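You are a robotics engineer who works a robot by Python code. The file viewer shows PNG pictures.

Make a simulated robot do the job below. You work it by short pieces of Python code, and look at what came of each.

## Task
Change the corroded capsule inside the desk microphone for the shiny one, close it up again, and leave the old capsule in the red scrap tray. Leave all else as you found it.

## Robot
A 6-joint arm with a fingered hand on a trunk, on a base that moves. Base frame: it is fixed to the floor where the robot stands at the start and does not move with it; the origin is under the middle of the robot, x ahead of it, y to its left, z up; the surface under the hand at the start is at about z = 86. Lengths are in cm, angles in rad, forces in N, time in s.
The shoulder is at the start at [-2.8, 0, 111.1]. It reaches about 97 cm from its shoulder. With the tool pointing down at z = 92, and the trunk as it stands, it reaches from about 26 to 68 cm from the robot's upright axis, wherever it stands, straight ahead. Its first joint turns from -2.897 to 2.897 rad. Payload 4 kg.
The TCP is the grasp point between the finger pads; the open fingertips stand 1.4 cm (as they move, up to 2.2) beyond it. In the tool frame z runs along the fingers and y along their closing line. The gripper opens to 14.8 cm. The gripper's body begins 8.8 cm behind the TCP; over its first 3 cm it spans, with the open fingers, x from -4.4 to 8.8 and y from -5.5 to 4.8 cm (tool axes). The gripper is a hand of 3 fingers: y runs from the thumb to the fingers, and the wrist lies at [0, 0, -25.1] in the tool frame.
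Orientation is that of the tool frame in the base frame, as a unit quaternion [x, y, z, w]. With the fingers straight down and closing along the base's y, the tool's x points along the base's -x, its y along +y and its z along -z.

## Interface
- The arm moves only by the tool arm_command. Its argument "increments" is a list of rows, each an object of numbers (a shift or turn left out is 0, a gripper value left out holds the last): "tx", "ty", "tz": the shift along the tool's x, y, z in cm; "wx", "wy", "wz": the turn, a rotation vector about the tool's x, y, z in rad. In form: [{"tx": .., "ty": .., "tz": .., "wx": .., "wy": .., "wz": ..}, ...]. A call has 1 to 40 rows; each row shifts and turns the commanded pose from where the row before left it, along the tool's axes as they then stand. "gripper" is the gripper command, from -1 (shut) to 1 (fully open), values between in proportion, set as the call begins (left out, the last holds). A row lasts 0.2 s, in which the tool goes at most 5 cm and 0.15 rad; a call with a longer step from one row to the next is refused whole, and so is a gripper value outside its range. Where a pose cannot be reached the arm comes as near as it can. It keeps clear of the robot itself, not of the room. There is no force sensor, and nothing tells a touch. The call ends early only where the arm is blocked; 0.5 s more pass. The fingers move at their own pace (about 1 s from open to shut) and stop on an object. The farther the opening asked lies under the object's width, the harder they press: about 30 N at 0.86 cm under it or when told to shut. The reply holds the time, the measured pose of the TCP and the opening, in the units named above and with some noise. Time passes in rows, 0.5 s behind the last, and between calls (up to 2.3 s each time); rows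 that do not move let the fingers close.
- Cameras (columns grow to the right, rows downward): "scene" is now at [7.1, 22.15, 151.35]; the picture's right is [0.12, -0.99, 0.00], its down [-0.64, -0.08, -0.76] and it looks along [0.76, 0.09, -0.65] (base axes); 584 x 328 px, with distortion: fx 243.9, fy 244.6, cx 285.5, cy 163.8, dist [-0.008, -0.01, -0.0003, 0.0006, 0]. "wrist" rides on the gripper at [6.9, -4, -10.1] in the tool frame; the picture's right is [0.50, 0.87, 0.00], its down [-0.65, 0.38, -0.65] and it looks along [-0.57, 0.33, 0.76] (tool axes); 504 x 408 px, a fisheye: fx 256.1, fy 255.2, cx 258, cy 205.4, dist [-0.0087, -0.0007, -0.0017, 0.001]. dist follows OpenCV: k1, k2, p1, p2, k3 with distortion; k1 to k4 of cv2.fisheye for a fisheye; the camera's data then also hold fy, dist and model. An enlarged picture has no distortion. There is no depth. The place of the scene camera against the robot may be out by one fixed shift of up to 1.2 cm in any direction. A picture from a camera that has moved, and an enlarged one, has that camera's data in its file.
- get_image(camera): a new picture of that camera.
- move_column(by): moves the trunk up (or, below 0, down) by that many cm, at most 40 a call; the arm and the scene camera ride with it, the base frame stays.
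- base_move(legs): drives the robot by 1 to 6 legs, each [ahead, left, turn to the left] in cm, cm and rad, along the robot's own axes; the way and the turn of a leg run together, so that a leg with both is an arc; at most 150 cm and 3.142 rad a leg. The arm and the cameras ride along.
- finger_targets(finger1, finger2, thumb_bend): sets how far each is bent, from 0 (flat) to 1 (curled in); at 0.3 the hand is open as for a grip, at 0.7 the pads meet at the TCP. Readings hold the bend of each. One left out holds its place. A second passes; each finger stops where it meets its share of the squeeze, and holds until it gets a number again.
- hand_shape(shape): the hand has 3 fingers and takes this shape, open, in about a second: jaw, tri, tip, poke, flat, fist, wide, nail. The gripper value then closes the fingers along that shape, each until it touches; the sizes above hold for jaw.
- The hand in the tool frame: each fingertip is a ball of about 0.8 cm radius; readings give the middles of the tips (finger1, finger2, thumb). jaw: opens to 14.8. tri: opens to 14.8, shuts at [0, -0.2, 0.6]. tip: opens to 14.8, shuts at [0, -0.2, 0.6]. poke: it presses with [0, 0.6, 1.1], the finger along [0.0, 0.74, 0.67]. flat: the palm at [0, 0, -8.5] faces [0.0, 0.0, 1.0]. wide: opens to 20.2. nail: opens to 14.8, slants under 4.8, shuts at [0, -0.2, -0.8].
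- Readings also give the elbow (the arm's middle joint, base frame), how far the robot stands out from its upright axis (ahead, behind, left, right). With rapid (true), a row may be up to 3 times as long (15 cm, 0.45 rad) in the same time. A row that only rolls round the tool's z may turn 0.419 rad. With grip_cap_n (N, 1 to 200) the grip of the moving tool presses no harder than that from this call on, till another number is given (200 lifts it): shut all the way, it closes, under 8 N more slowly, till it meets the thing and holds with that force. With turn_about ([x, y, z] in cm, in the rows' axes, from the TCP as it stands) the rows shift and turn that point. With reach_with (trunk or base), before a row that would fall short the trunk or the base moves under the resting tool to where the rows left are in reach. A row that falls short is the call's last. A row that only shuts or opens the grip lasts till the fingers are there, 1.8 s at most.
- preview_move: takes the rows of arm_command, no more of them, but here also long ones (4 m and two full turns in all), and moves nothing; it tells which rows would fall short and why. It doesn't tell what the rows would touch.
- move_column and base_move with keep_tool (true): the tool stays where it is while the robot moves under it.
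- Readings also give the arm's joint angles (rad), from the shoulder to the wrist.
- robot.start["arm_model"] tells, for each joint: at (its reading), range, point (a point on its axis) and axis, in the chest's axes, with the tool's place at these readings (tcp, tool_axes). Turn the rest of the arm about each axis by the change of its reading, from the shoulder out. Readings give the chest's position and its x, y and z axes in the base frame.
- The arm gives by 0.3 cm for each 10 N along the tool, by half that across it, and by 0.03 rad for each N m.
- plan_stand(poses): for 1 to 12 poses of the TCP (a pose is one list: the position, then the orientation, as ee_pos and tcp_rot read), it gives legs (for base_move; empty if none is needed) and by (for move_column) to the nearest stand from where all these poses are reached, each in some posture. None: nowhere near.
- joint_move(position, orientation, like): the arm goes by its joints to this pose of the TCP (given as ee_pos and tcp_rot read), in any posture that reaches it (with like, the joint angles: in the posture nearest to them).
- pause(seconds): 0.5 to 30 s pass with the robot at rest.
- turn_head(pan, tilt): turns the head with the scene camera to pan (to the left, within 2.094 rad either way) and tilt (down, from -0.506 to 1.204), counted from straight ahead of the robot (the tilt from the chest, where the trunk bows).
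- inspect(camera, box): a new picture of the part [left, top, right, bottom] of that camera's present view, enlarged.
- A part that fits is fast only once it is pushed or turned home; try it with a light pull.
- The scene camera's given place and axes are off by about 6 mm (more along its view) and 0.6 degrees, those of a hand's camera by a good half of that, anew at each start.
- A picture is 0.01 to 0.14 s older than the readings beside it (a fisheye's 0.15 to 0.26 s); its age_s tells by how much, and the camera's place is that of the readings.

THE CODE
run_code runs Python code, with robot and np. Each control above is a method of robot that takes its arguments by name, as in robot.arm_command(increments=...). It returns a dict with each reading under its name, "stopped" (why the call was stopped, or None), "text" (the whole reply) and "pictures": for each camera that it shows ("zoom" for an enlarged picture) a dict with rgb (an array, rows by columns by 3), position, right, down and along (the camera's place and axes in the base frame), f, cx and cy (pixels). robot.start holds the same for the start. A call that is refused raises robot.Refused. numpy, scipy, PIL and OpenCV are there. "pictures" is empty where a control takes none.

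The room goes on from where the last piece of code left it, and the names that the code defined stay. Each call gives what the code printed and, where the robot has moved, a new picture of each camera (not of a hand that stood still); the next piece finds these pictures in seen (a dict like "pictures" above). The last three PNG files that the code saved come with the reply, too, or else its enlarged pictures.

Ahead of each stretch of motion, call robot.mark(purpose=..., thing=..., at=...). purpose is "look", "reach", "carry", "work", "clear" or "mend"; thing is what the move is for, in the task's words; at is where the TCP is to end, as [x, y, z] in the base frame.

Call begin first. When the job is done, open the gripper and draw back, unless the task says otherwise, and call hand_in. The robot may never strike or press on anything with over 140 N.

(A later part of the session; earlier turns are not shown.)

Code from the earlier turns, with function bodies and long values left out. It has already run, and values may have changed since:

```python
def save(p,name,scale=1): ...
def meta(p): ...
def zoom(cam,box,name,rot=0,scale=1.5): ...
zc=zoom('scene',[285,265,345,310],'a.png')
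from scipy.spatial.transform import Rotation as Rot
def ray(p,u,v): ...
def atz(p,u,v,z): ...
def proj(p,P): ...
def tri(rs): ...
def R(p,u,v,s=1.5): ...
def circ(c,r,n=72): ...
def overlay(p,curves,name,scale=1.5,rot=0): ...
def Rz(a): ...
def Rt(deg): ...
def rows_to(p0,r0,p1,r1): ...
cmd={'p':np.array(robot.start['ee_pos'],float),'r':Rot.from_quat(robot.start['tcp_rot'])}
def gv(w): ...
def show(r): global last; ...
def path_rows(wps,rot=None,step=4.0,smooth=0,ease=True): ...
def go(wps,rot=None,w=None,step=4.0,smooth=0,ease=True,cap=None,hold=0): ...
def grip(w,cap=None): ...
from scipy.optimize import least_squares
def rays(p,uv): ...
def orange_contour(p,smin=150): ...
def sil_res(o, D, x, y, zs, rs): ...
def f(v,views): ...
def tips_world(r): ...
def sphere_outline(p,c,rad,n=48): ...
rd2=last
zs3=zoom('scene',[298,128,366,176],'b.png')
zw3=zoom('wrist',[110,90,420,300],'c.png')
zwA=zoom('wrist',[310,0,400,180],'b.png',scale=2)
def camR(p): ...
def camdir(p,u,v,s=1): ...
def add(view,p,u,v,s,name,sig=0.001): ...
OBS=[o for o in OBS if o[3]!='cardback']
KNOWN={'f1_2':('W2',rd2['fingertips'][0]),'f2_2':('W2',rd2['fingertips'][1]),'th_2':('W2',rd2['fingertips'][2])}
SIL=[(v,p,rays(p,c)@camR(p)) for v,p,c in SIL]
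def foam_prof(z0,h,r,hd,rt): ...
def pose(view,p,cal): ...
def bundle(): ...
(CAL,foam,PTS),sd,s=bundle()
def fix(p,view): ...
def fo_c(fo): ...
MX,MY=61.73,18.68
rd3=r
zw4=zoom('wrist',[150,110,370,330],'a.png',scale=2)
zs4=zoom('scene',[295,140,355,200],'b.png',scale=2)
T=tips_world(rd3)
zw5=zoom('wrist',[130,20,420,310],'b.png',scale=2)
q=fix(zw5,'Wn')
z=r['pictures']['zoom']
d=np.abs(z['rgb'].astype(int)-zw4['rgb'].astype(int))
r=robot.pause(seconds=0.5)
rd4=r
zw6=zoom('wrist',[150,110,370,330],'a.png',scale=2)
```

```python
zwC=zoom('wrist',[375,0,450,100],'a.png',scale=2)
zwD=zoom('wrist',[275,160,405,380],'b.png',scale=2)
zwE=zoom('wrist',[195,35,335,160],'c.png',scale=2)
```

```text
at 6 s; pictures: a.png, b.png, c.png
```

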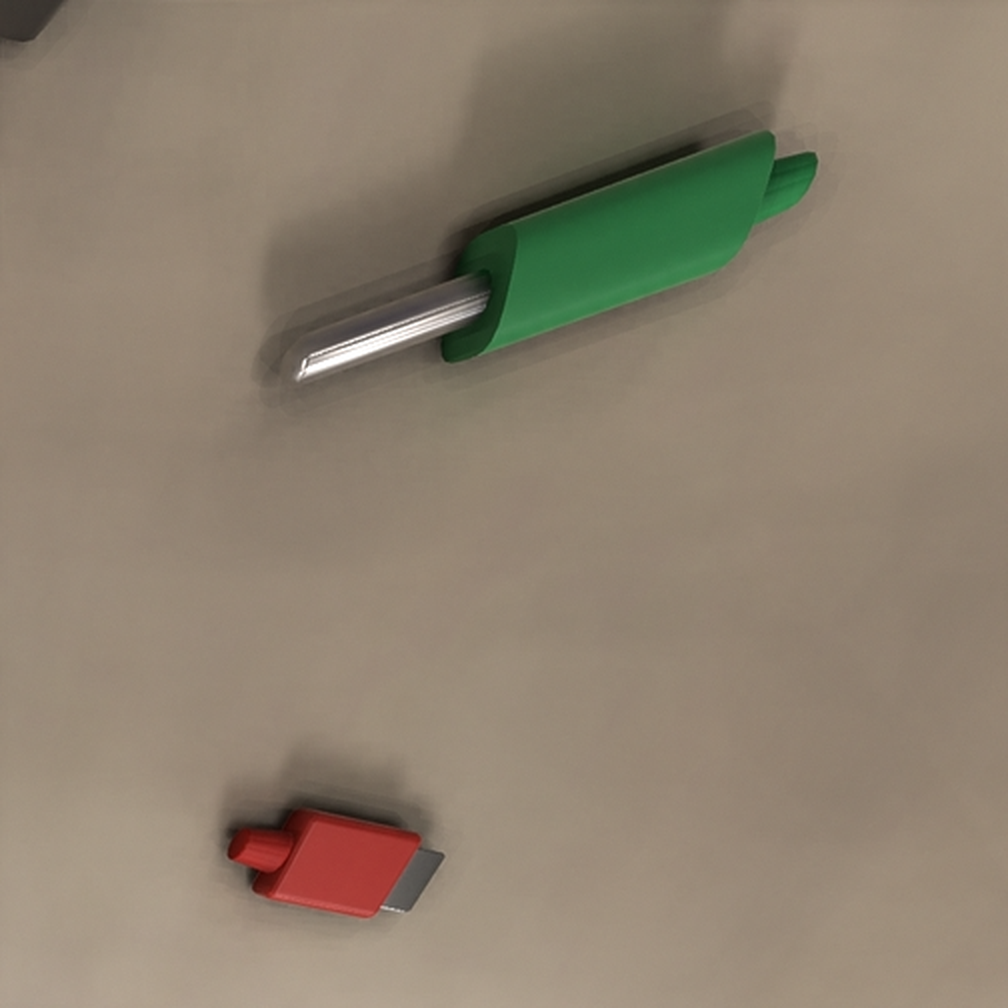

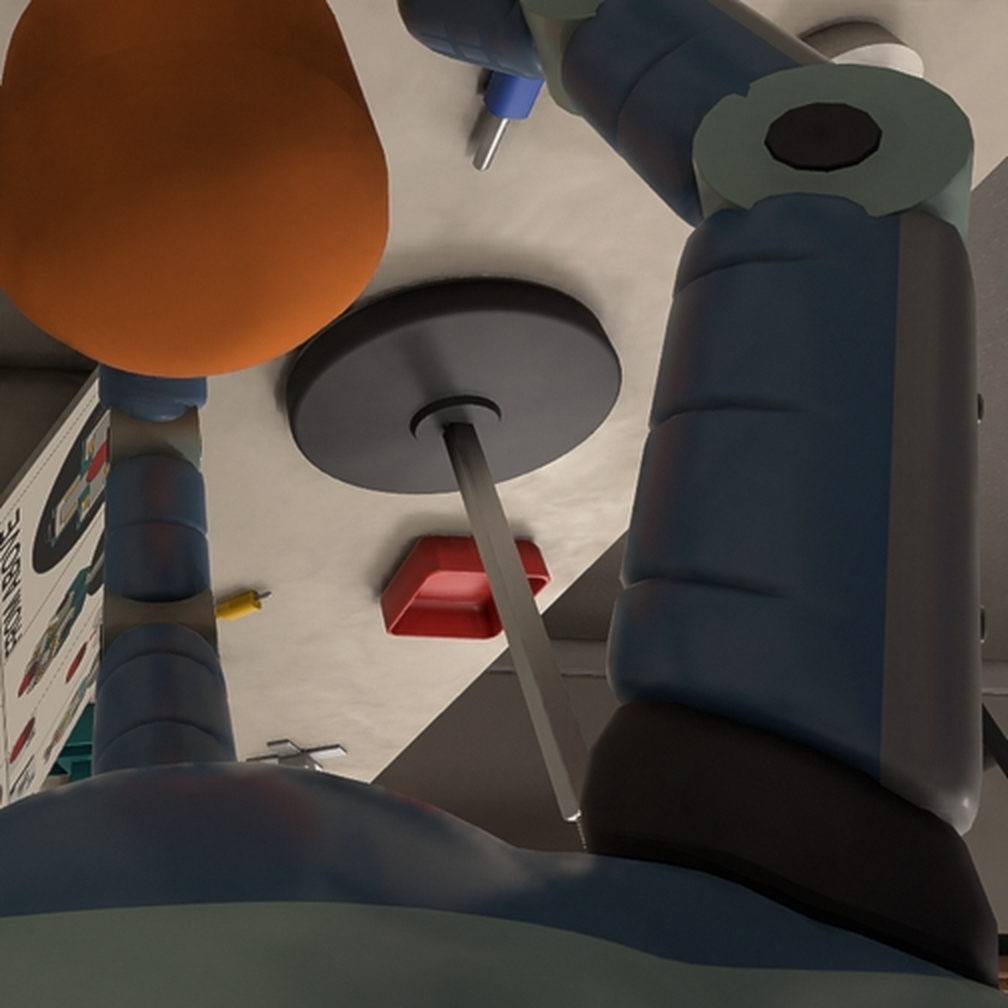

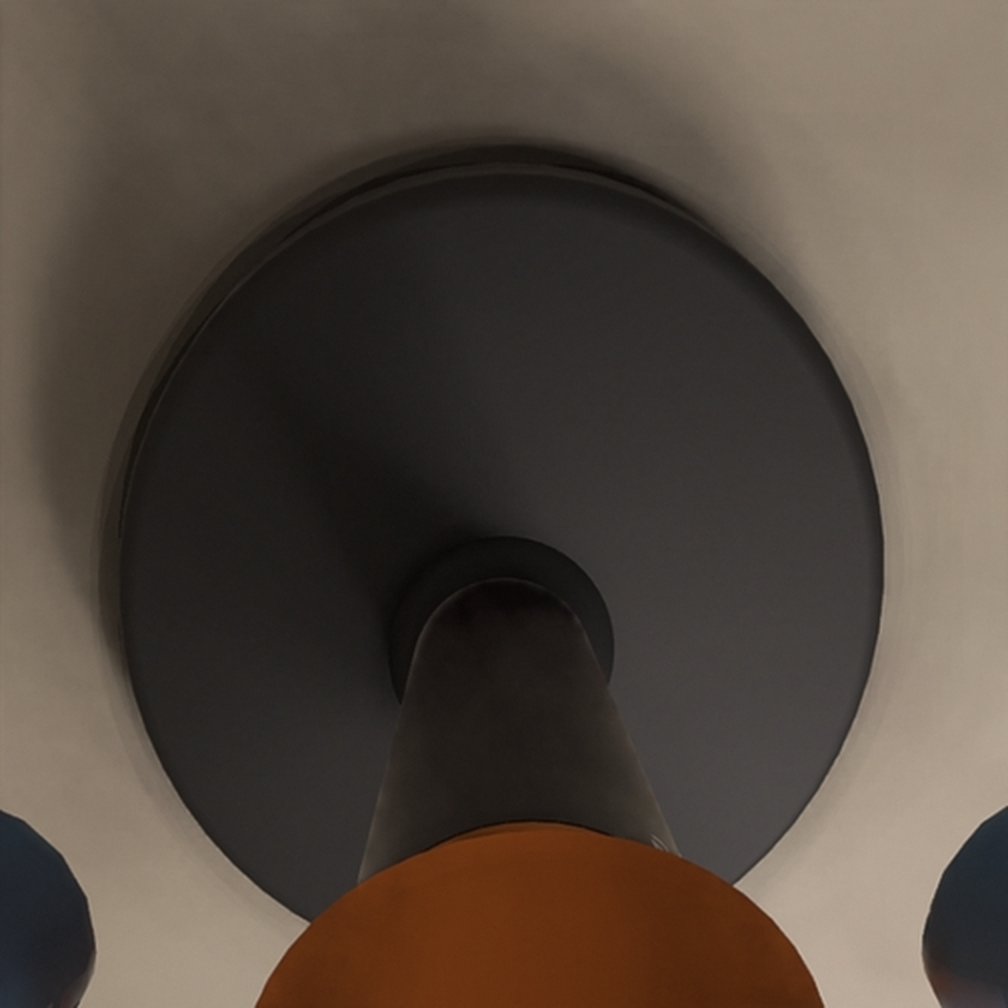

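```python
READ={'W1':robot.start,'W2':rd2,'W4':rd4}
OBS=[o for o in OBS if o[3] not in KNOWN]
KNOWN={}
# tips: wrist obs ride with the view's pose; scene obs use the reading as it is
for tag,v,rd in (('2','W2',rd2),('4','W4',rd4)):
    for i,n in enumerate(('f1','f2','th')):
        KNOWN[n+'_'+tag]=(v,rd['fingertips'][i],True); KNOWN[n+'_s'+tag]=(v,rd['fingertips'][i],False)
add('W2',zw3,221,376,2,'th_2',0.007); add('W2',zw3,774,374,2,'f1_2',0.007); add('W2',zw3,493,679,2,'f2_2',0.005)
add('S',zs3,298,418,2,'f2_s2',0.0015); add('S',zs3,614,205,2,'th_s2',0.0015); add('S',zs3,795,516,2,'f1_s2',0.0015)
add('S',zs4,393,394,2,'f2_s4',0.0015); add('S',zs4,703,460,2,'f1_s4',0.0015)
add('W4',zw6,186,205,2,'th_4',0.008); add('W4',zw6,880,203,2,'f1_4',0.008)
add('W4',zwC,236,848,2,'rtail',0.002); add('W4',zwC,424,882,2,'rtip',0.002); add('W4',zwC,287,365,2,'gtip',0.003)
add('W4',zwD,480,166,2,'btip',0.002); add('W4',zwD,457,425,2,'postbase',0.003)
SIL=SIL[:3]+[('W4',zw6,rays(zw6,orange_contour(zw6))@camR(zw6))]
VSIG={'W1':(0.05,0.002),'W2':(0.6,0.015),'W4':(0.05,0.002)}
def bundle():
    names=sorted({o[3] for o in OBS if o[3] not in KNOWN}); vs=list(READ)
    P0=[tri([(np.array(o[1]['position']),camR(o[1])@o[2]) for o in OBS if o[3]==n])[0] for n in names]
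    x0=np.r_[np.zeros(12+6*len(vs)),[61,18.8,100.4,5,2.95,1.5,1.0],np.ravel(P0)]
    def unpack(x):
        cal={'S':x[:6],'W':x[6:12]}
        for i,v in enumerate(vs): cal[v]=x[12+6*i:18+6*i]
        k=12+6*len(vs); return cal,x[k:k+7],dict(zip(names,x[k+7:].reshape(-1,3)))
    def F(x):
        cal,fo,P=unpack(x); res=[cal['S'][:3]/0.9,cal['S'][3:]/0.008,cal['W'][:3]/0.3,cal['W'][3:]/0.005]
        for v in vs: res+=[cal[v][:3]/VSIG[v][0],cal[v][3:]/VSIG[v][1]]
        for n,(v,t,ride) in KNOWN.items():
            c=cal[v] if ride else np.zeros(6)
            P[n]=np.array(READ[v]['ee_pos'])+c[:3]+(Rot.from_rotvec(c[3:])*Rot.from_quat(READ[v]['tcp_rot'])).apply(t)
        for v,p,d,n,sg in OBS:
            o,Rc=pose(v,p,cal); e=Rc.T@(P[n]-o); e/=np.linalg.norm(e); res.append((e-d)/sg)
        zs,rs=foam_prof(*fo[2:])
        for v,p,D in SIL:
            o,Rc=pose(v,p,cal); res.append(sil_res(o,D@Rc.T,fo[0],fo[1],zs,rs)/0.2)
        return np.concatenate(res)
    s=least_squares(F,x0,loss='soft_l1',x_scale='jac'); C=np.linalg.pinv(s.jac.T@s.jac)
    return unpack(s.x),unpack(np.sqrt(np.diag(C))),s
(CAL,foam,PTS),sd,s=bundle()
print(CAL,foam,PTS,sep='\n'); print(sd[0],sd[1]); print(s.cost,len(s.fun))
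q=fix(zw6,'W4'); overlay(q,fo_c(foam)[:3]+[sphere_outline(q,t,0.8) for t in tips_world(rd4)],'a.png',2)
q=fix(zs4,'S'); overlay(q,fo_c(foam)[:3]+[sphere_outline(q,t,0.8) for t in tips_world(rd4)],'b.png',2)
```

```text
{'S': array([-0.513, -0.413,  0.456, -0.007, -0.011, -0.001]), 'W': array([-0.443, -0.09 , -0.312, -0.004, -0.002,  0.005]), 'W1': array([ 0.02 ,  0.006,  0.017,  0.001, -0.001, -0.001]), 'W2': array([-0.337, -0.051,  0.638, -0.   ,  0.005, -0.014]), 'W4': array([ 0.011, -0.046,  0.014, -0.   , -0.   ,  0.   ])}
[ 61.36   18.645 100.732   4.842   2.815   1.52    0.912]
{'btail': array([46.575, 19.747, 87.026]), 'btip': array([44.429, 27.042, 86.972]), 'c1': array([ 47.838,  -6.223, 112.767]), 'c2': array([33.162, -9.767, 87.244]), 'cardc': array([53.379, 36.3  , 86.807]), 'cardi': array([53.352, 37.214, 87.449]), 'gtip': array([53.944,  3.502, 86.934]), 'post': array([ 37.299,  40.364, 105.949]), 'postbase': array([37.273, 40.417, 88.898]), 'rtail': array([49.243,  9.457, 86.719]), 'rtip': array([44.632,  8.585, 86.7  ])}
{'S': array([0.491, 0.43 , 0.316, 0.006, 0.007, 0.003]), 'W': array([0.072, 0.073, 0.103, 0.003, 0.003, 0.004]), 'W1': array([0.055, 0.05 , 0.053, 0.002, 0.002, 0.002]), 'W2': array([0.073, 0.096, 0.102, 0.004, 0.004, 0.004]), 'W4': array([0.05 , 0.064, 0.05 , 0.002, 0.002, 0.002])} [0.068 0.063 0.096 0.142 0.021 0.156 0.592]
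21.28891481023448 656
at 6 s; pictures: a.png, b.png
```

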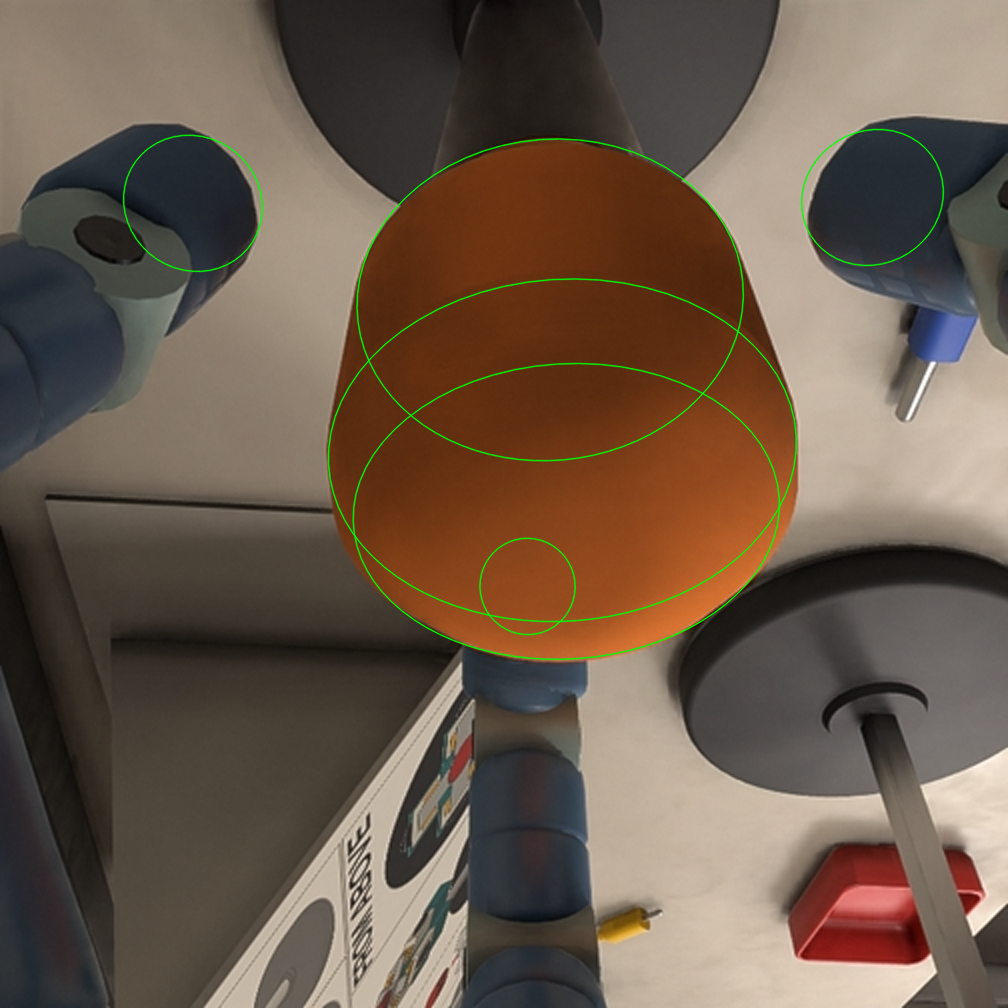

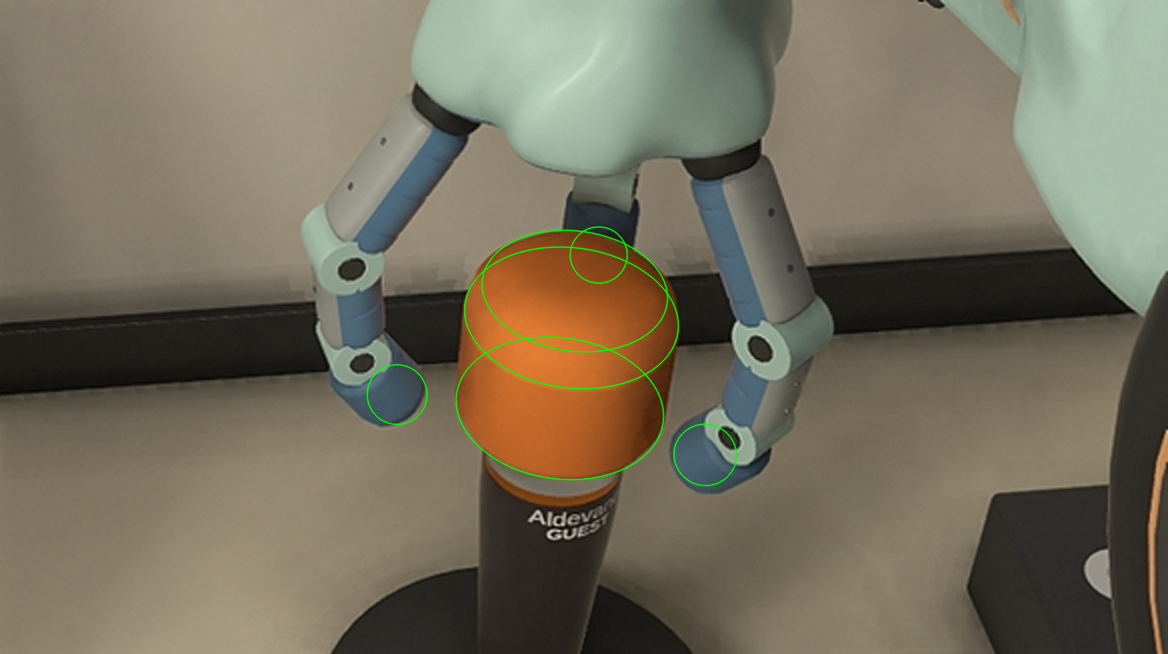

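```python
MX,MY=61.36,18.645
OFF=np.array([0.02,0.085,0.09])   # commanded minus measured
ZF=102.9
r=go([np.array([MX,MY,ZF])+OFF],w=0,cap=20,hold=5); rg_foam=r
zs5=zoom('scene',[285,140,365,230],'a.png',scale=2)
zw7=zoom('wrist',[150,110,370,330],'b.png',scale=2)
overlay(fix(zw7,'Wn'),fo_c(foam)[:3],'b.png',2)
```

```text
t 7.3 pos [61.36, 18.58, 102.96] rot [-0.642, 0.767, -0.002, 0.0] w 5.17 bend [0.56, 0.57, 0.56] stopped None
   cmd [ 61.38  18.73 102.99] tips [[3.08, 1.83, 0.57], [-2.77, 1.66, 0.48], [0.02, -3.34, 0.62]] q [-0.298, 0.784, 0.0, 0.833, -0.047, 1.386, -2.66]
at 7 s; pictures: scene, wrist, a.png, b.png
```

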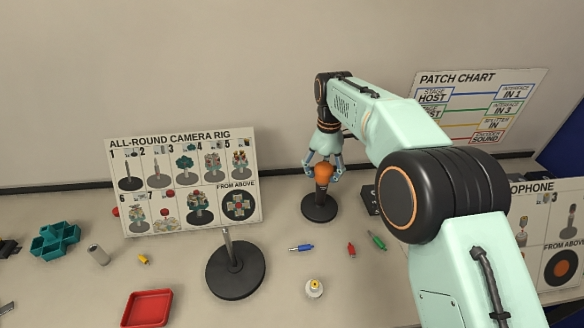

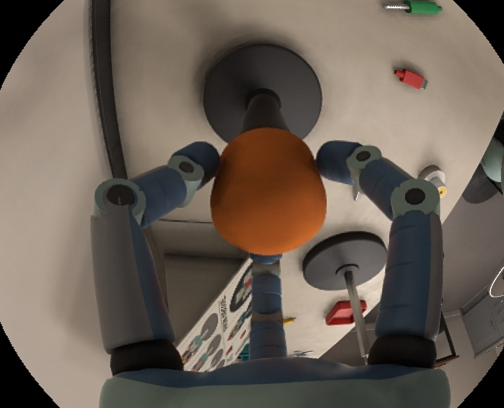

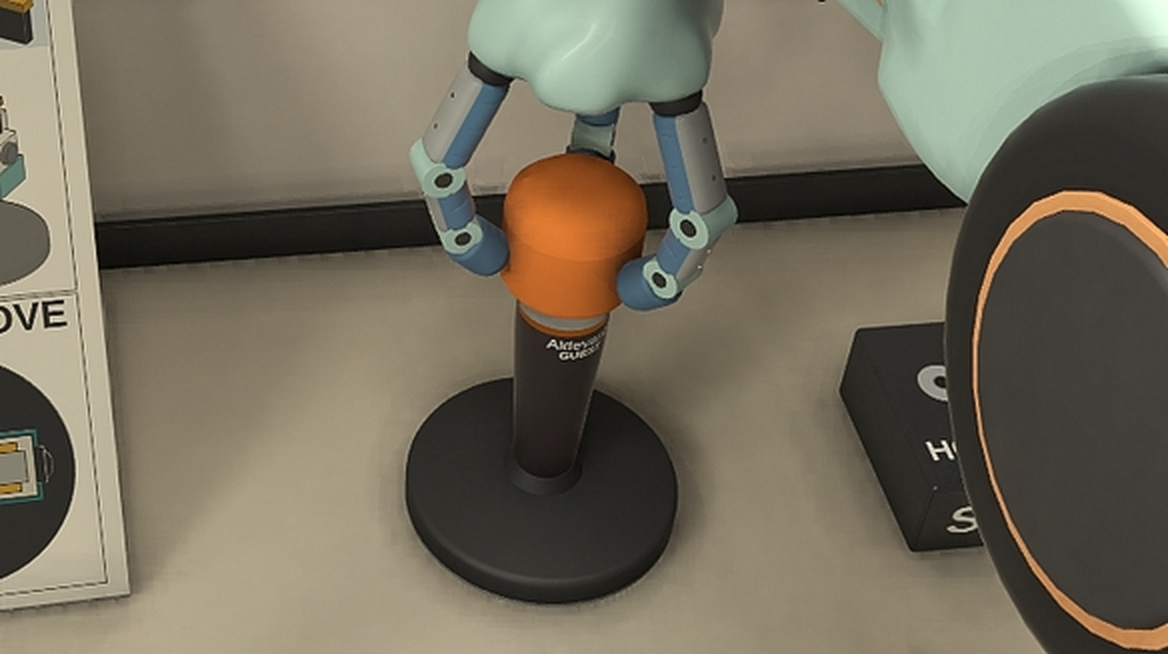

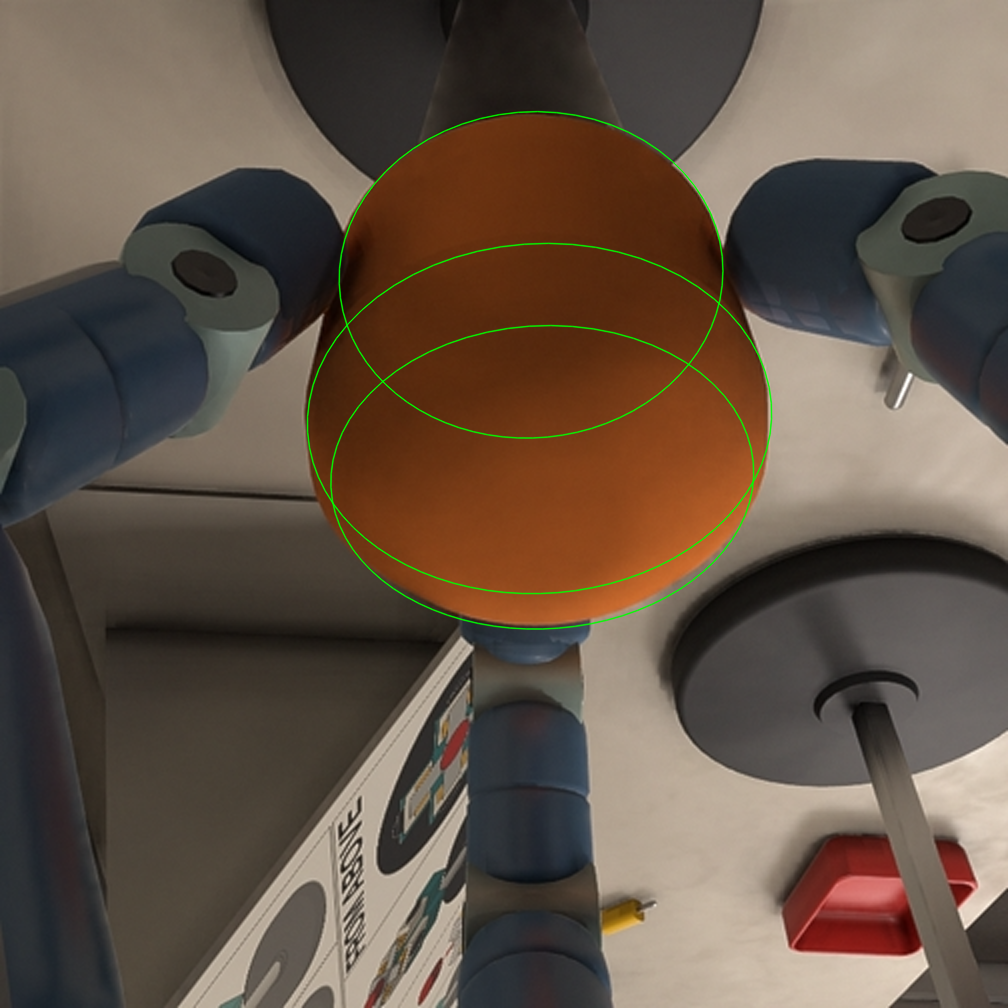

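```python
robot.mark(purpose='work',thing='orange foam cover of the desk microphone',at=[MX,MY,ZF+2])
r=go([cmd['p']+[0,0,2.0]],step=0.7,ease=False,hold=2)
zs6=zoom('scene',[285,140,365,230],'a.png',scale=2)
zw8=zoom('wrist',[150,40,370,260],'b.png',scale=2)
```

```text
t 8.4 pos [61.34, 18.78, 104.92] rot [-0.642, 0.767, -0.001, 0.0] w 5.16 bend [0.56, 0.57, 0.56] stopped None
   cmd [ 61.38  18.73 104.99] tips [[2.97, 1.84, 0.54], [-2.77, 1.66, 0.48], [-0.06, -3.17, 0.5]] q [-0.3, 0.78, 0.0, 0.78, -0.047, 1.442, -2.662]
at 8 s; pictures: scene, wrist, a.png, b.png
```

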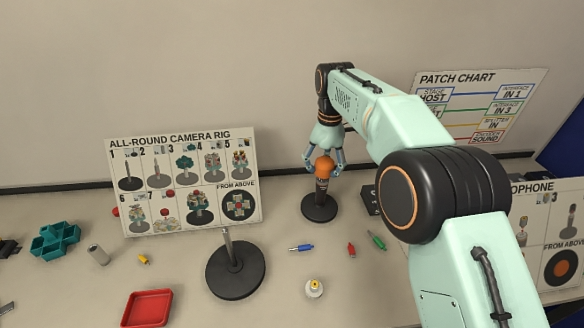

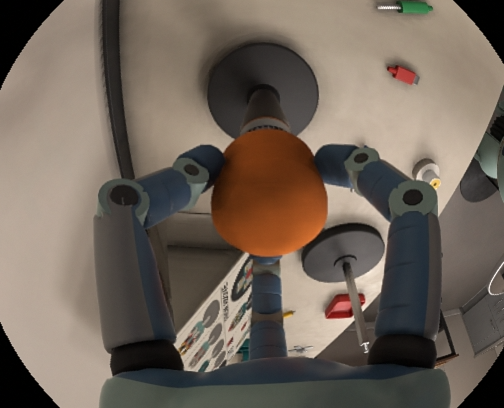

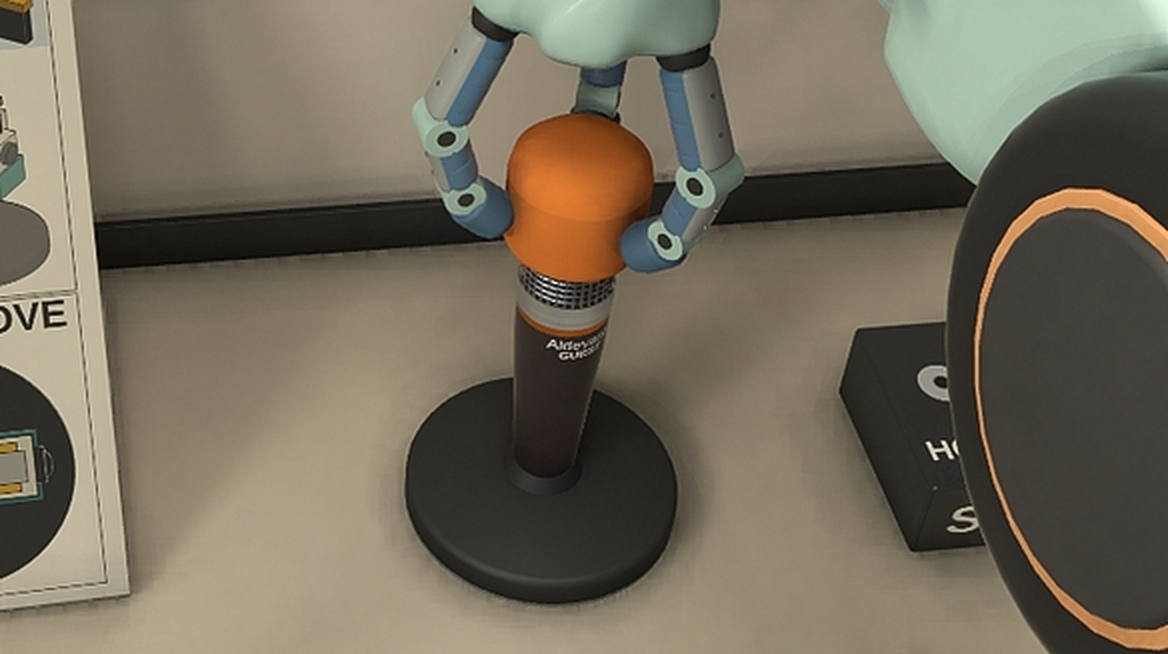

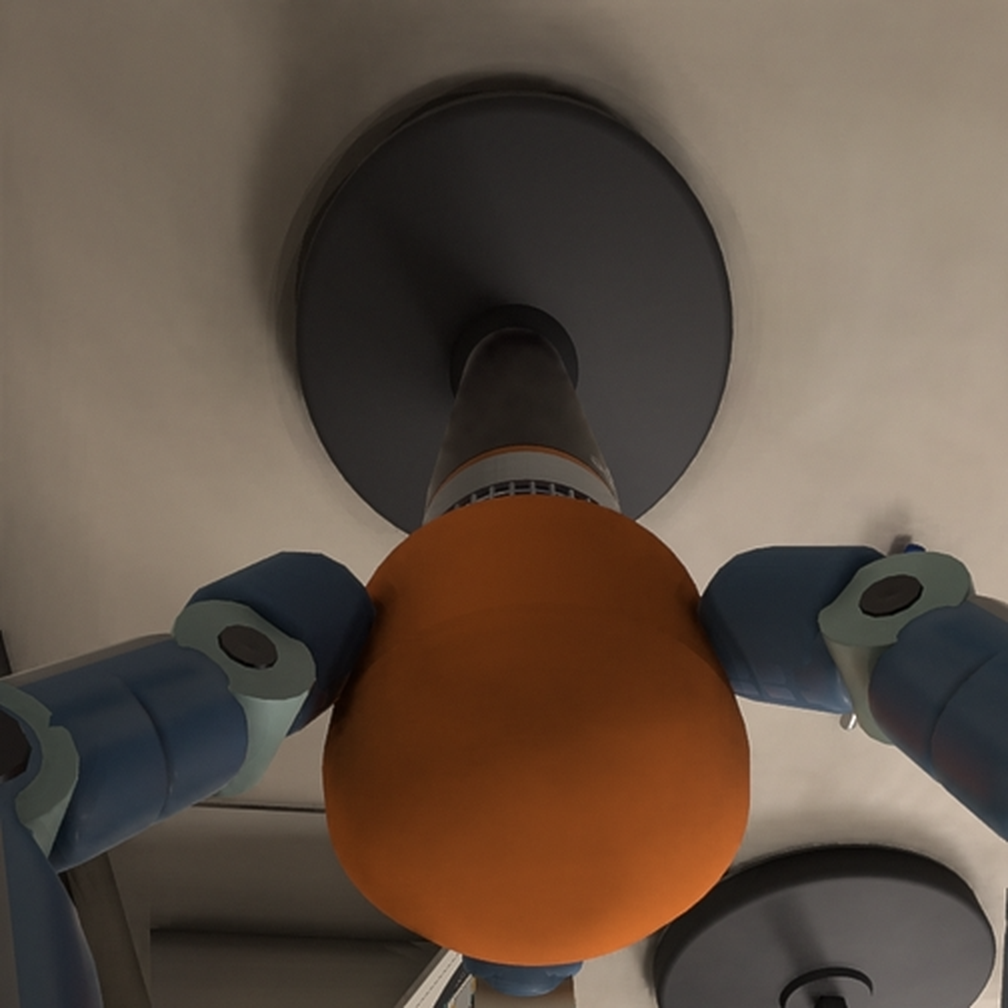

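```python
FS=np.array([37.5,6.0])
robot.mark(purpose='carry',thing='orange foam cover of the desk microphone',at=[FS[0],FS[1],88.45])
r=go([(cmd['p'][0],cmd['p'][1],112),(48,11.5,108),(FS[0],FS[1],98),(FS[0],FS[1],88.9)],step=3.0,smooth=2,hold=2); rd5=r
zs7=zoom('scene',[330,250,410,315],'a.png',scale=2)
zw9=zoom('wrist',[150,60,370,280],'b.png',scale=2)
zsG=zoom('scene',[303,158,343,200],'c.png',scale=2)
```

```text
t 12.4 pos [37.52, 6.08, 89.03] rot [-0.642, 0.767, 0.0, -0.002] w 5.16 bend [0.56, 0.57, 0.56] stopped None
   cmd [37.5  6.  88.9] tips [[2.97, 1.84, 0.54], [-2.63, 1.67, 0.49], [-0.06, -3.17, 0.5]] q [-0.155, 0.34, 0.0, 2.152, -0.051, 0.511, -2.766]
at 12 s; pictures: scene, wrist, a.png, b.png, c.png
```

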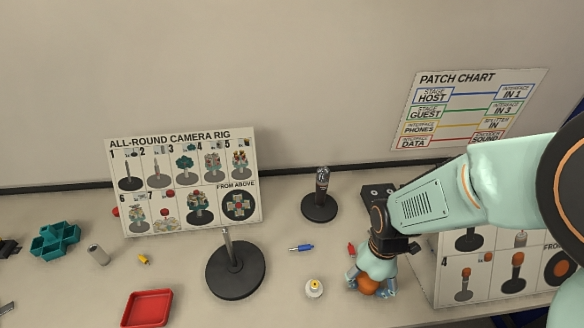

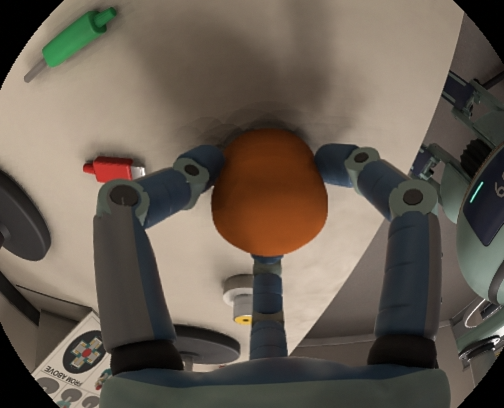

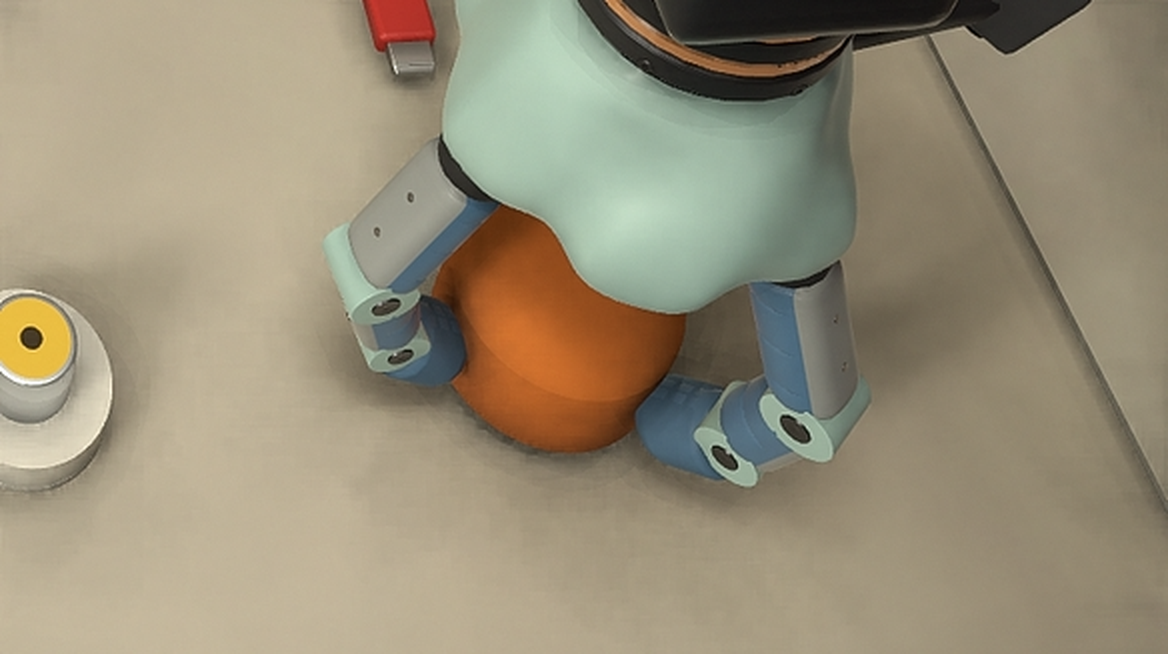

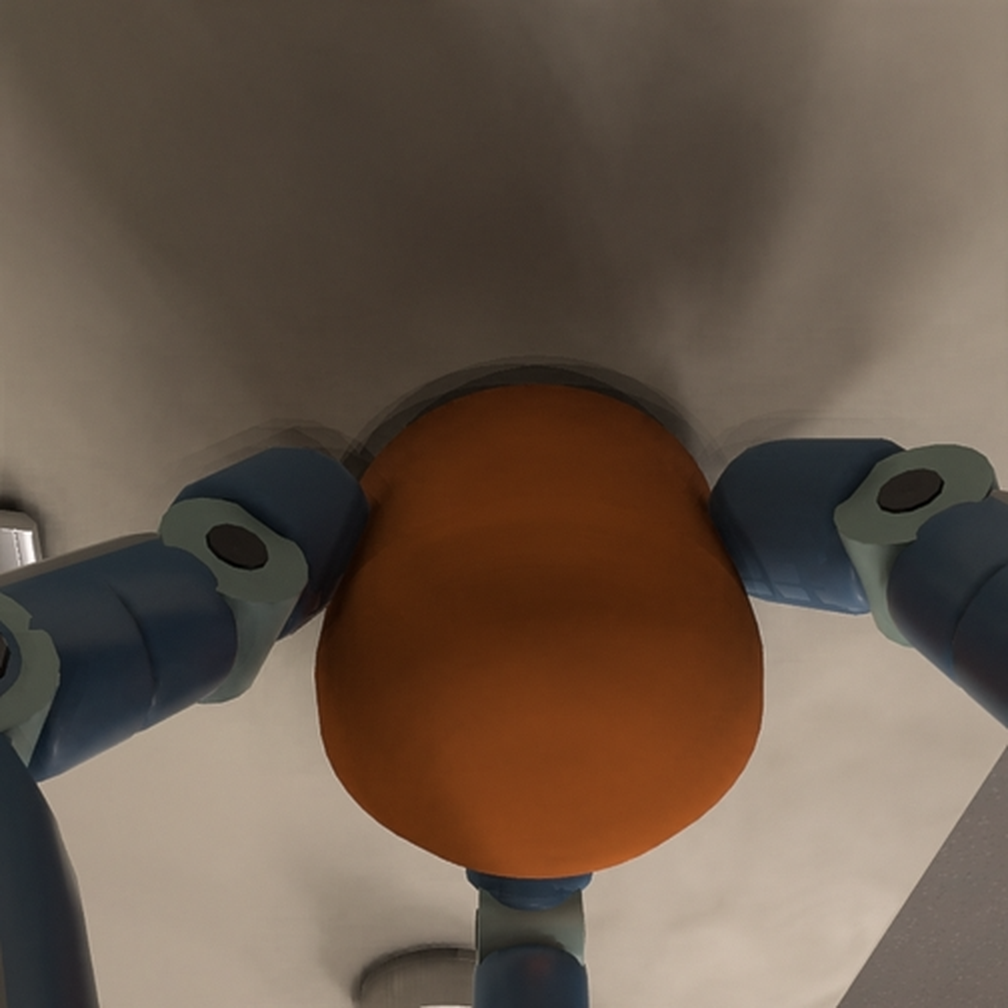

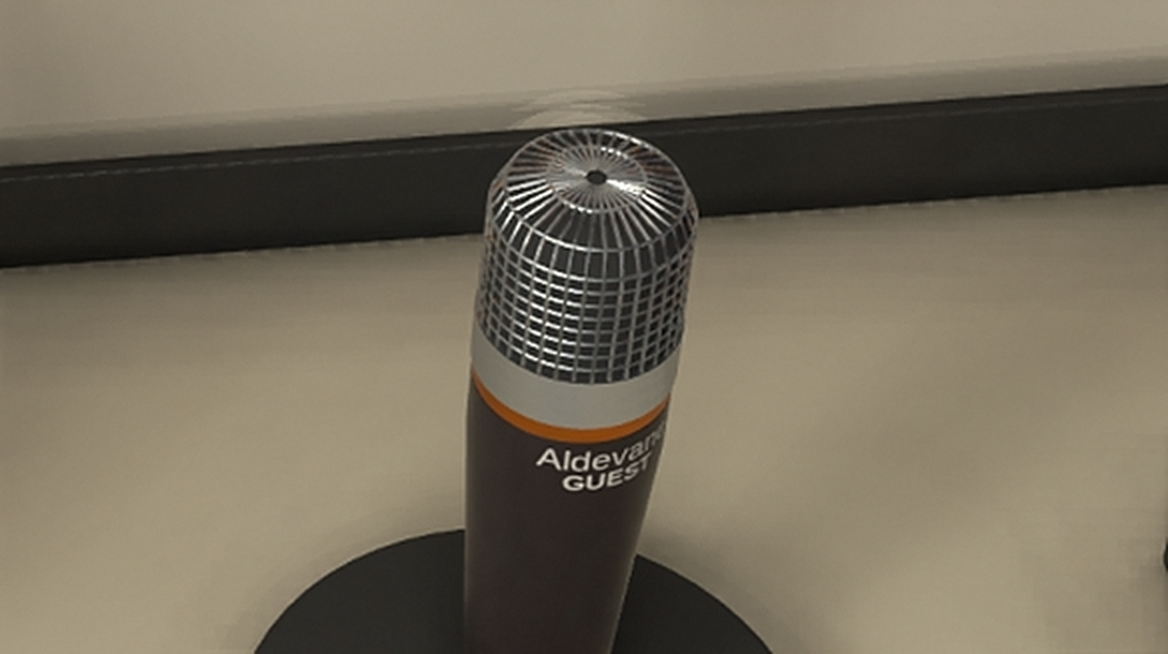

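```python
zwF=zoom('wrist',[75,140,155,200],'a.png',scale=2)
zwG=zoom('wrist',[15,0,130,95],'b.png',scale=2)
zwH=zoom('wrist',[210,265,275,335],'c.png',scale=2)
```

```text
at 12 s; pictures: a.png, b.png, c.png
```

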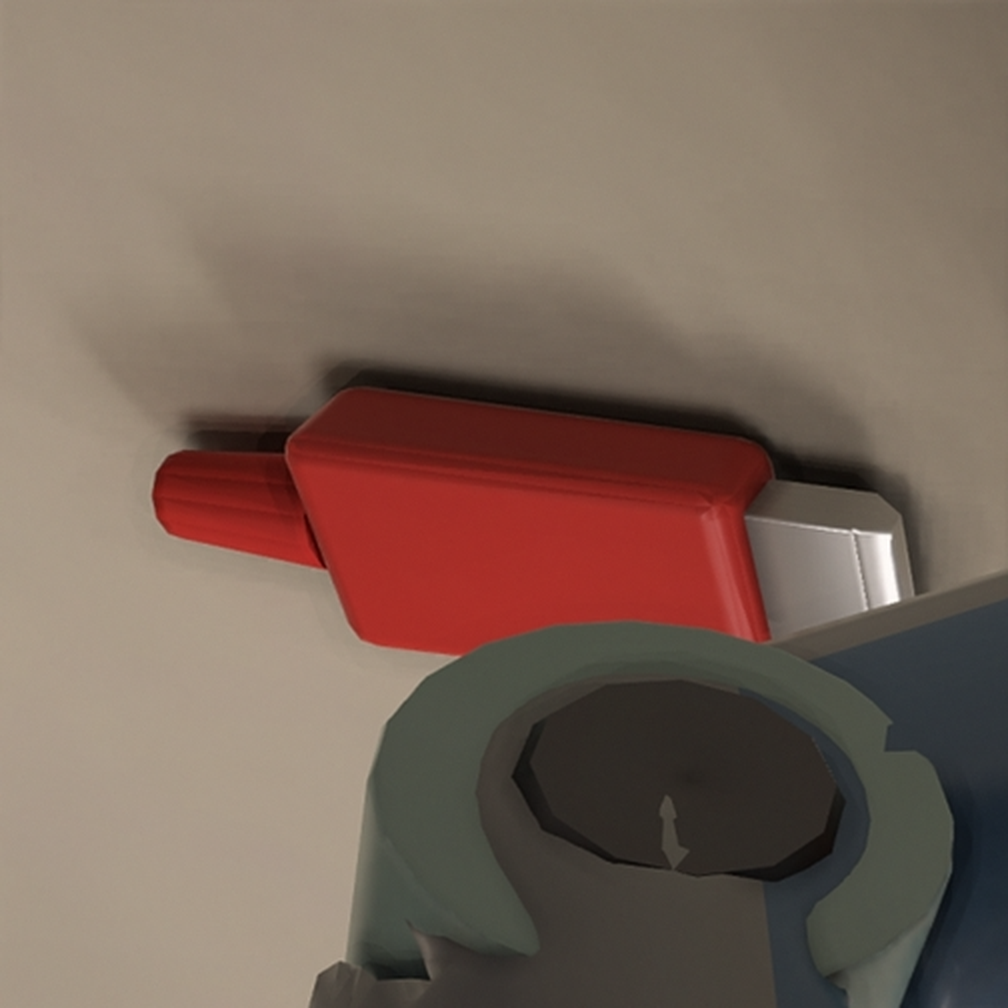

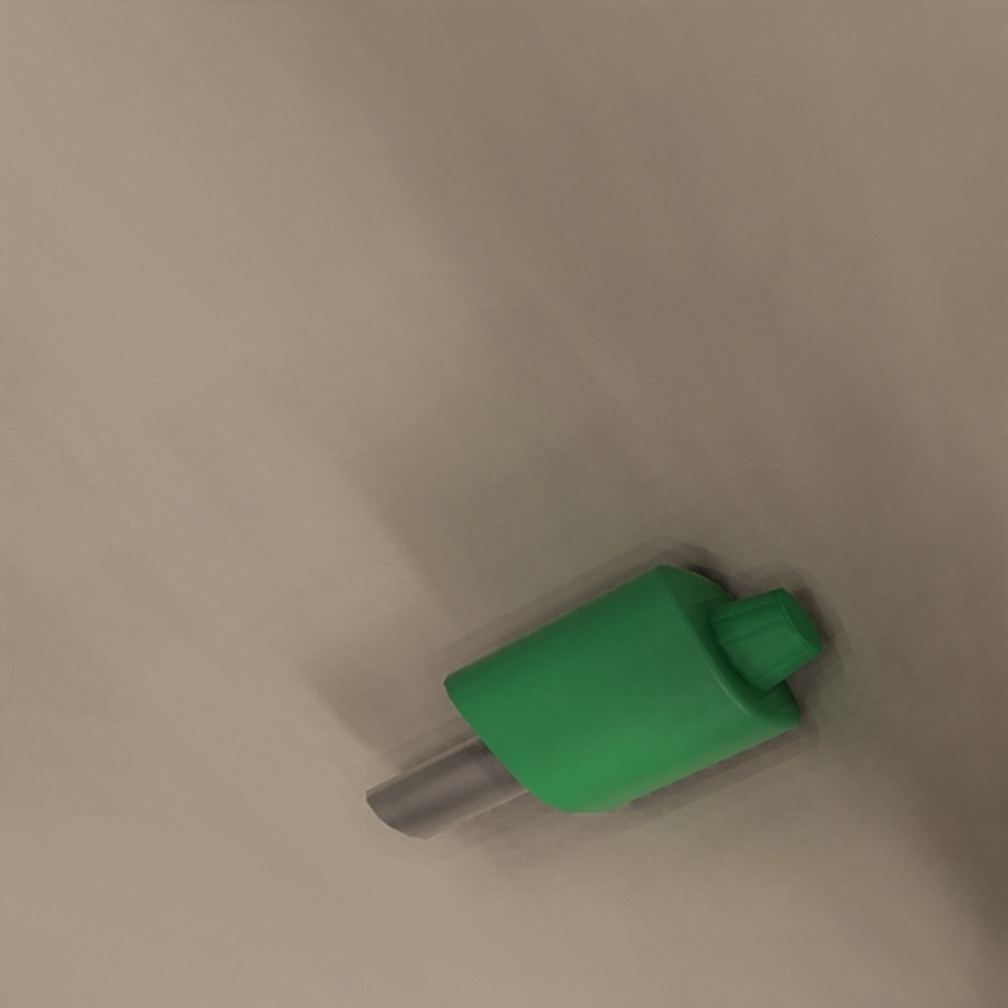

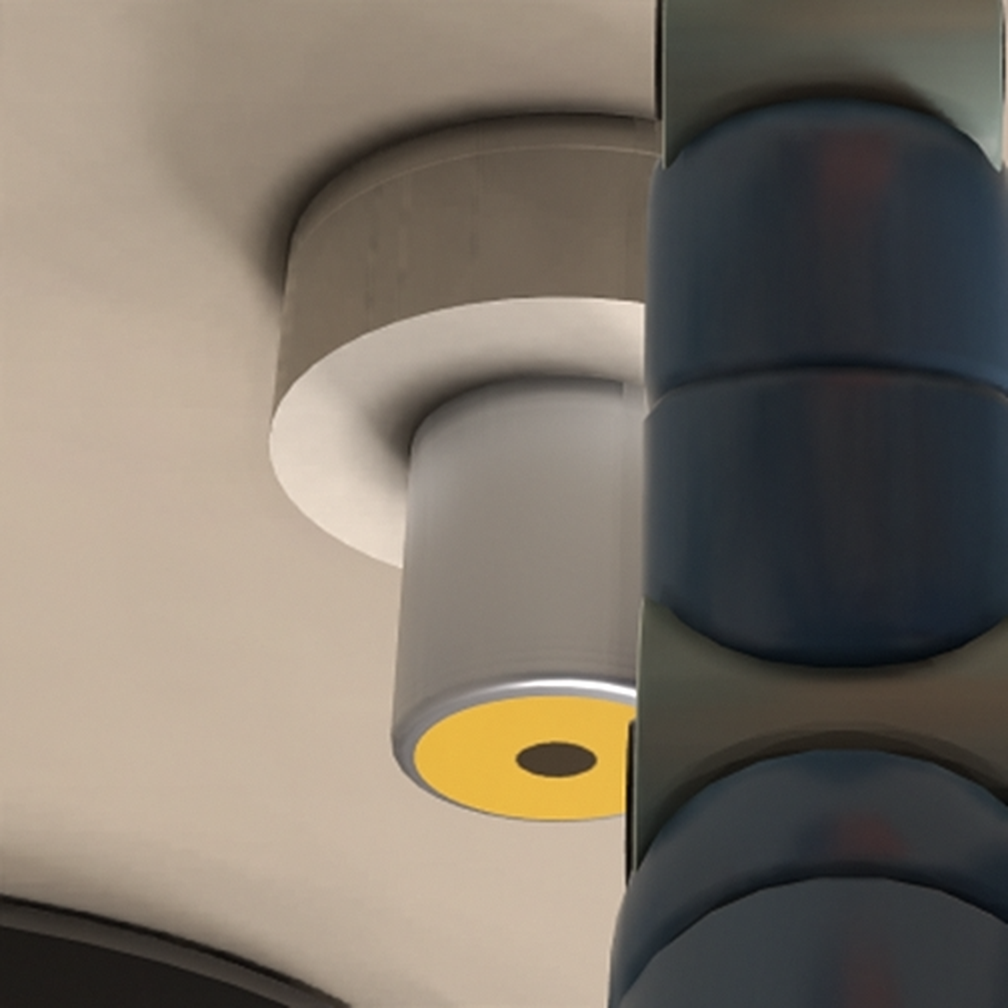

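```python
READ['W5']=rd5; VSIG['W5']=(0.05,0.002)
add('W5',zwF,160,492,2,'rtail',0.003); add('W5',zwG,392,819,2,'gtip',0.004)
add('W5',zwG,801,619,2,'gtail',0.003); add('W4',zwC,811,170,2,'gtail',0.003); add('W2',zwA,706,77,2,'gtail',0.003)
add('W5',zwH,556,759,2,'newcap',0.001); add('S',zc,434,207,1.5,'newcap',0.0005)
for i,n in enumerate(('f1','f2','th')): KNOWN[n+'_s5']=('W5',rd5['fingertips'][i],False)
add('S',zs7,433,352,2,'f2_s5',0.003); add('S',zs7,670,424,2,'f1_s5',0.003)
(CAL,foam,PTS),sd,s=bundle()
print(CAL,foam,PTS,sep='\n'); print(sd[0],sd[1],sd[2]['newcap']); print(s.cost,len(s.fun))
def fit_circle(items,xy=None,z0=88,r0=2,xy0=None):
    # items: (fixed picture, [(u,v)...], scale)
    rs=[ray(p,(u+.5)/sc-.5,(v+.5)/sc-.5) for p,uv,sc in items for u,v in uv]
    def F(x):
        c=xy if xy is not None else x[2:]
        return [np.linalg.norm((o+d*(x[0]-o[2])/d[2])[:2]-c)-x[1] for o,d in rs]
    s=least_squares(F,[z0,r0]+([] if xy is not None else list(xy0))); return s.x,np.std(s.fun)
NC=PTS['newcap']; qH=fix(zwH,'W5'); qc=fix(zc,'S')
print('holder top',fit_circle([(qH,[(270,440),(300,382),(400,320),(540,296),(640,302),(300,505),(400,566)],2),(qc,[(332,250),(523,255),(430,349),(370,325),(490,325),(400,155)],1.5)],xy=NC[:2]))
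print('holder bottom',fit_circle([(qH,[(300,210),(400,140),(540,114),(650,120)],2),(qc,[(430,374),(370,352),(490,352)],1.5)],xy=NC[:2]))
print('cap top',fit_circle([(qH,[(412,750),(450,712),(550,695),(450,800),(550,821)],2)],xy=NC[:2]))
print('cap side',fit_circle([(qH,[(392,745),(430,700),(550,678)],2)],xy=NC[:2]))
print('cap bottom',fit_circle([(qH,[(410,445),(450,400),(550,378)],2),(qc,[(430,300),(395,285),(465,285)],1.5)],xy=NC[:2]))
qG=fix(zsG,'S')
print('grille top',tri([ray(qG,596/2,177/2),(np.array([foam[0],foam[1],0.]),np.array([0,0,1.]))]))
print('grille bottom',fit_circle([(qG,[(471,362),(500,398),(540,420),(590,429),(630,422),(668,398)],2)],xy=foam[:2],z0=99))
print('grille band top',fit_circle([(qG,[(477,318),(500,352),(540,375),(590,384),(640,375),(680,342)],2)],xy=foam[:2],z0=99))
print('grille shoulder',fit_circle([(qG,[(487,222),(520,260),(595,279),(650,268),(697,225)],2)],xy=foam[:2],z0=103))
```

```text
{'S': array([-0.311, -0.411,  0.482, -0.007, -0.014, -0.002]), 'W': array([-0.427, -0.093, -0.34 , -0.005, -0.004,  0.004]), 'W1': array([ 0.021,  0.01 ,  0.017,  0.001, -0.001, -0.001]), 'W2': array([-0.351, -0.035,  0.607, -0.001,  0.005, -0.013]), 'W4': array([ 0.011, -0.036,  0.003, -0.   , -0.   ,  0.   ]), 'W5': array([ 0.01 , -0.006,  0.012,  0.   , -0.   , -0.   ])}
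[ 61.366  18.645 100.745   4.847   2.814   1.531   0.9  ]
{'btail': array([46.611, 19.738, 87.018]), 'btip': array([44.461, 27.035, 86.966]), 'c1': array([ 47.852,  -6.203, 112.782]), 'c2': array([33.201, -9.788, 87.231]), 'cardc': array([53.394, 36.307, 86.794]), 'cardi': array([53.366, 37.22 , 87.436]), 'gtail': array([47.745, -0.817, 86.95 ]), 'gtip': array([53.989,  3.534, 86.961]), 'newcap': array([34.52 , 19.24 , 89.952]), 'post': array([ 37.315,  40.314, 105.932]), 'postbase': array([37.291, 40.399, 88.882]), 'rtail': array([49.304,  9.446, 86.704]), 'rtip': array([44.682,  8.588, 86.693])}
{'S': array([0.457, 0.397, 0.191, 0.006, 0.007, 0.003]), 'W': array([0.068, 0.072, 0.092, 0.003, 0.003, 0.003]), 'W1': array([0.054, 0.05 , 0.053, 0.002, 0.002, 0.002]), 'W2': array([0.07 , 0.087, 0.096, 0.004, 0.004, 0.004]), 'W4': array([0.049, 0.053, 0.046, 0.002, 0.002, 0.002]), 'W5': array([0.047, 0.046, 0.05 , 0.002, 0.002, 0.002])} [0.068 0.06  0.092 0.14  0.019 0.153 0.581] [0.076 0.087 0.109]
23.387635184173092 689
holder top (array([87.74 ,  2.185]), np.float64(0.02970255155733754))
holder bottom (array([86.263,  2.191]), np.float64(0.021035066392958626))
cap top (array([89.955,  0.996]), np.float64(0.007246331357097015))
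cap side (array([89.902,  1.132]), np.float64(0.010916442875971573))
cap bottom (array([87.762,  1.146]), np.float64(0.011370294556684151))
grille top (array([ 61.365,  18.629, 103.895]), [0.015610482674659296, 0.015610482674659719])
grille bottom (array([99.353,  2.048]), np.float64(0.04826136230605226))
grille band top (array([100.494,   2.008]), np.float64(0.025388261183243107))
grille shoulder (array([103.168,   1.997]), np.float64(0.05750035946322608))
at 12 s; pictures: none, as the robot has not moved
```

```python
TZ=86.26
r=go([(FS[0],FS[1],88.25)],step=0.4,ease=False); rd_fset=r
robot.mark(purpose='clear',thing='orange foam cover of the desk microphone',at=[FS[0],FS[1],95])
r=grip(7.4)
MX,MY=61.365,18.63
robot.mark(purpose='reach',thing='grille of the desk microphone',at=[MX,MY,102.2])
r=go([(FS[0],FS[1],97.5),(47,11,107.5),(MX,MY,110.5),(MX,MY,102.2)],step=3.5,smooth=2,hold=2); rd6=r
zsF=zoom('scene',[340,262,400,310],'a.png',scale=2)
zw10=zoom('wrist',[170,110,360,300],'b.png',scale=2)
zs8=zoom('scene',[295,145,355,200],'c.png',scale=2)
def gr_c(x,y,dz=0): return [circ((x,y,99.35+dz),2.03),circ((x,y,100.49+dz),2.01),circ((x,y,103.17+dz),2.0),np.array([[x,y,103.9+dz]])]
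overlay(fix(zw10,'Wn'),gr_c(MX,MY),'b.png',2)
```

```text
t 13.1 pos [37.47, 5.96, 88.53] rot [-0.642, 0.767, -0.001, -0.002] w 5.17 bend [0.56, 0.57, 0.56] stopped None
   cmd [37.5   6.   88.25] tips [[2.97, 1.84, 0.54], [-2.63, 1.67, 0.49], [-0.06, -3.17, 0.5]] q [-0.152, 0.351, 0.0, 2.152, -0.052, 0.497, -2.768]
t 14.1 pos [37.51, 5.95, 88.3] rot [-0.642, 0.767, 0.0, -0.002] w 7.54 bend [0.5, 0.5, 0.49] stopped None
   cmd [37.5   6.   88.25] tips [[3.89, 2.31, 0.56], [-3.89, 2.33, 0.51], [0.03, -4.48, 0.56]] q [-0.15, 0.354, 0.0, 2.152, -0.051, 0.494, -2.77]
t 17.8 pos [61.12, 18.5, 102.24] rot [-0.642, 0.767, 0.0, -0.002] w 7.54 bend [0.5, 0.5, 0.49] stopped None
   cmd [ 61.365  18.63  102.2  ] tips [[3.89, 2.31, 0.56], [-3.89, 2.33, 0.51], [0.03, -4.48, 0.56]] q [-0.295, 0.782, 0.0, 0.855, -0.045, 1.37, -2.663]
at 18 s; pictures: scene, wrist, a.png, c.png, b.png
```

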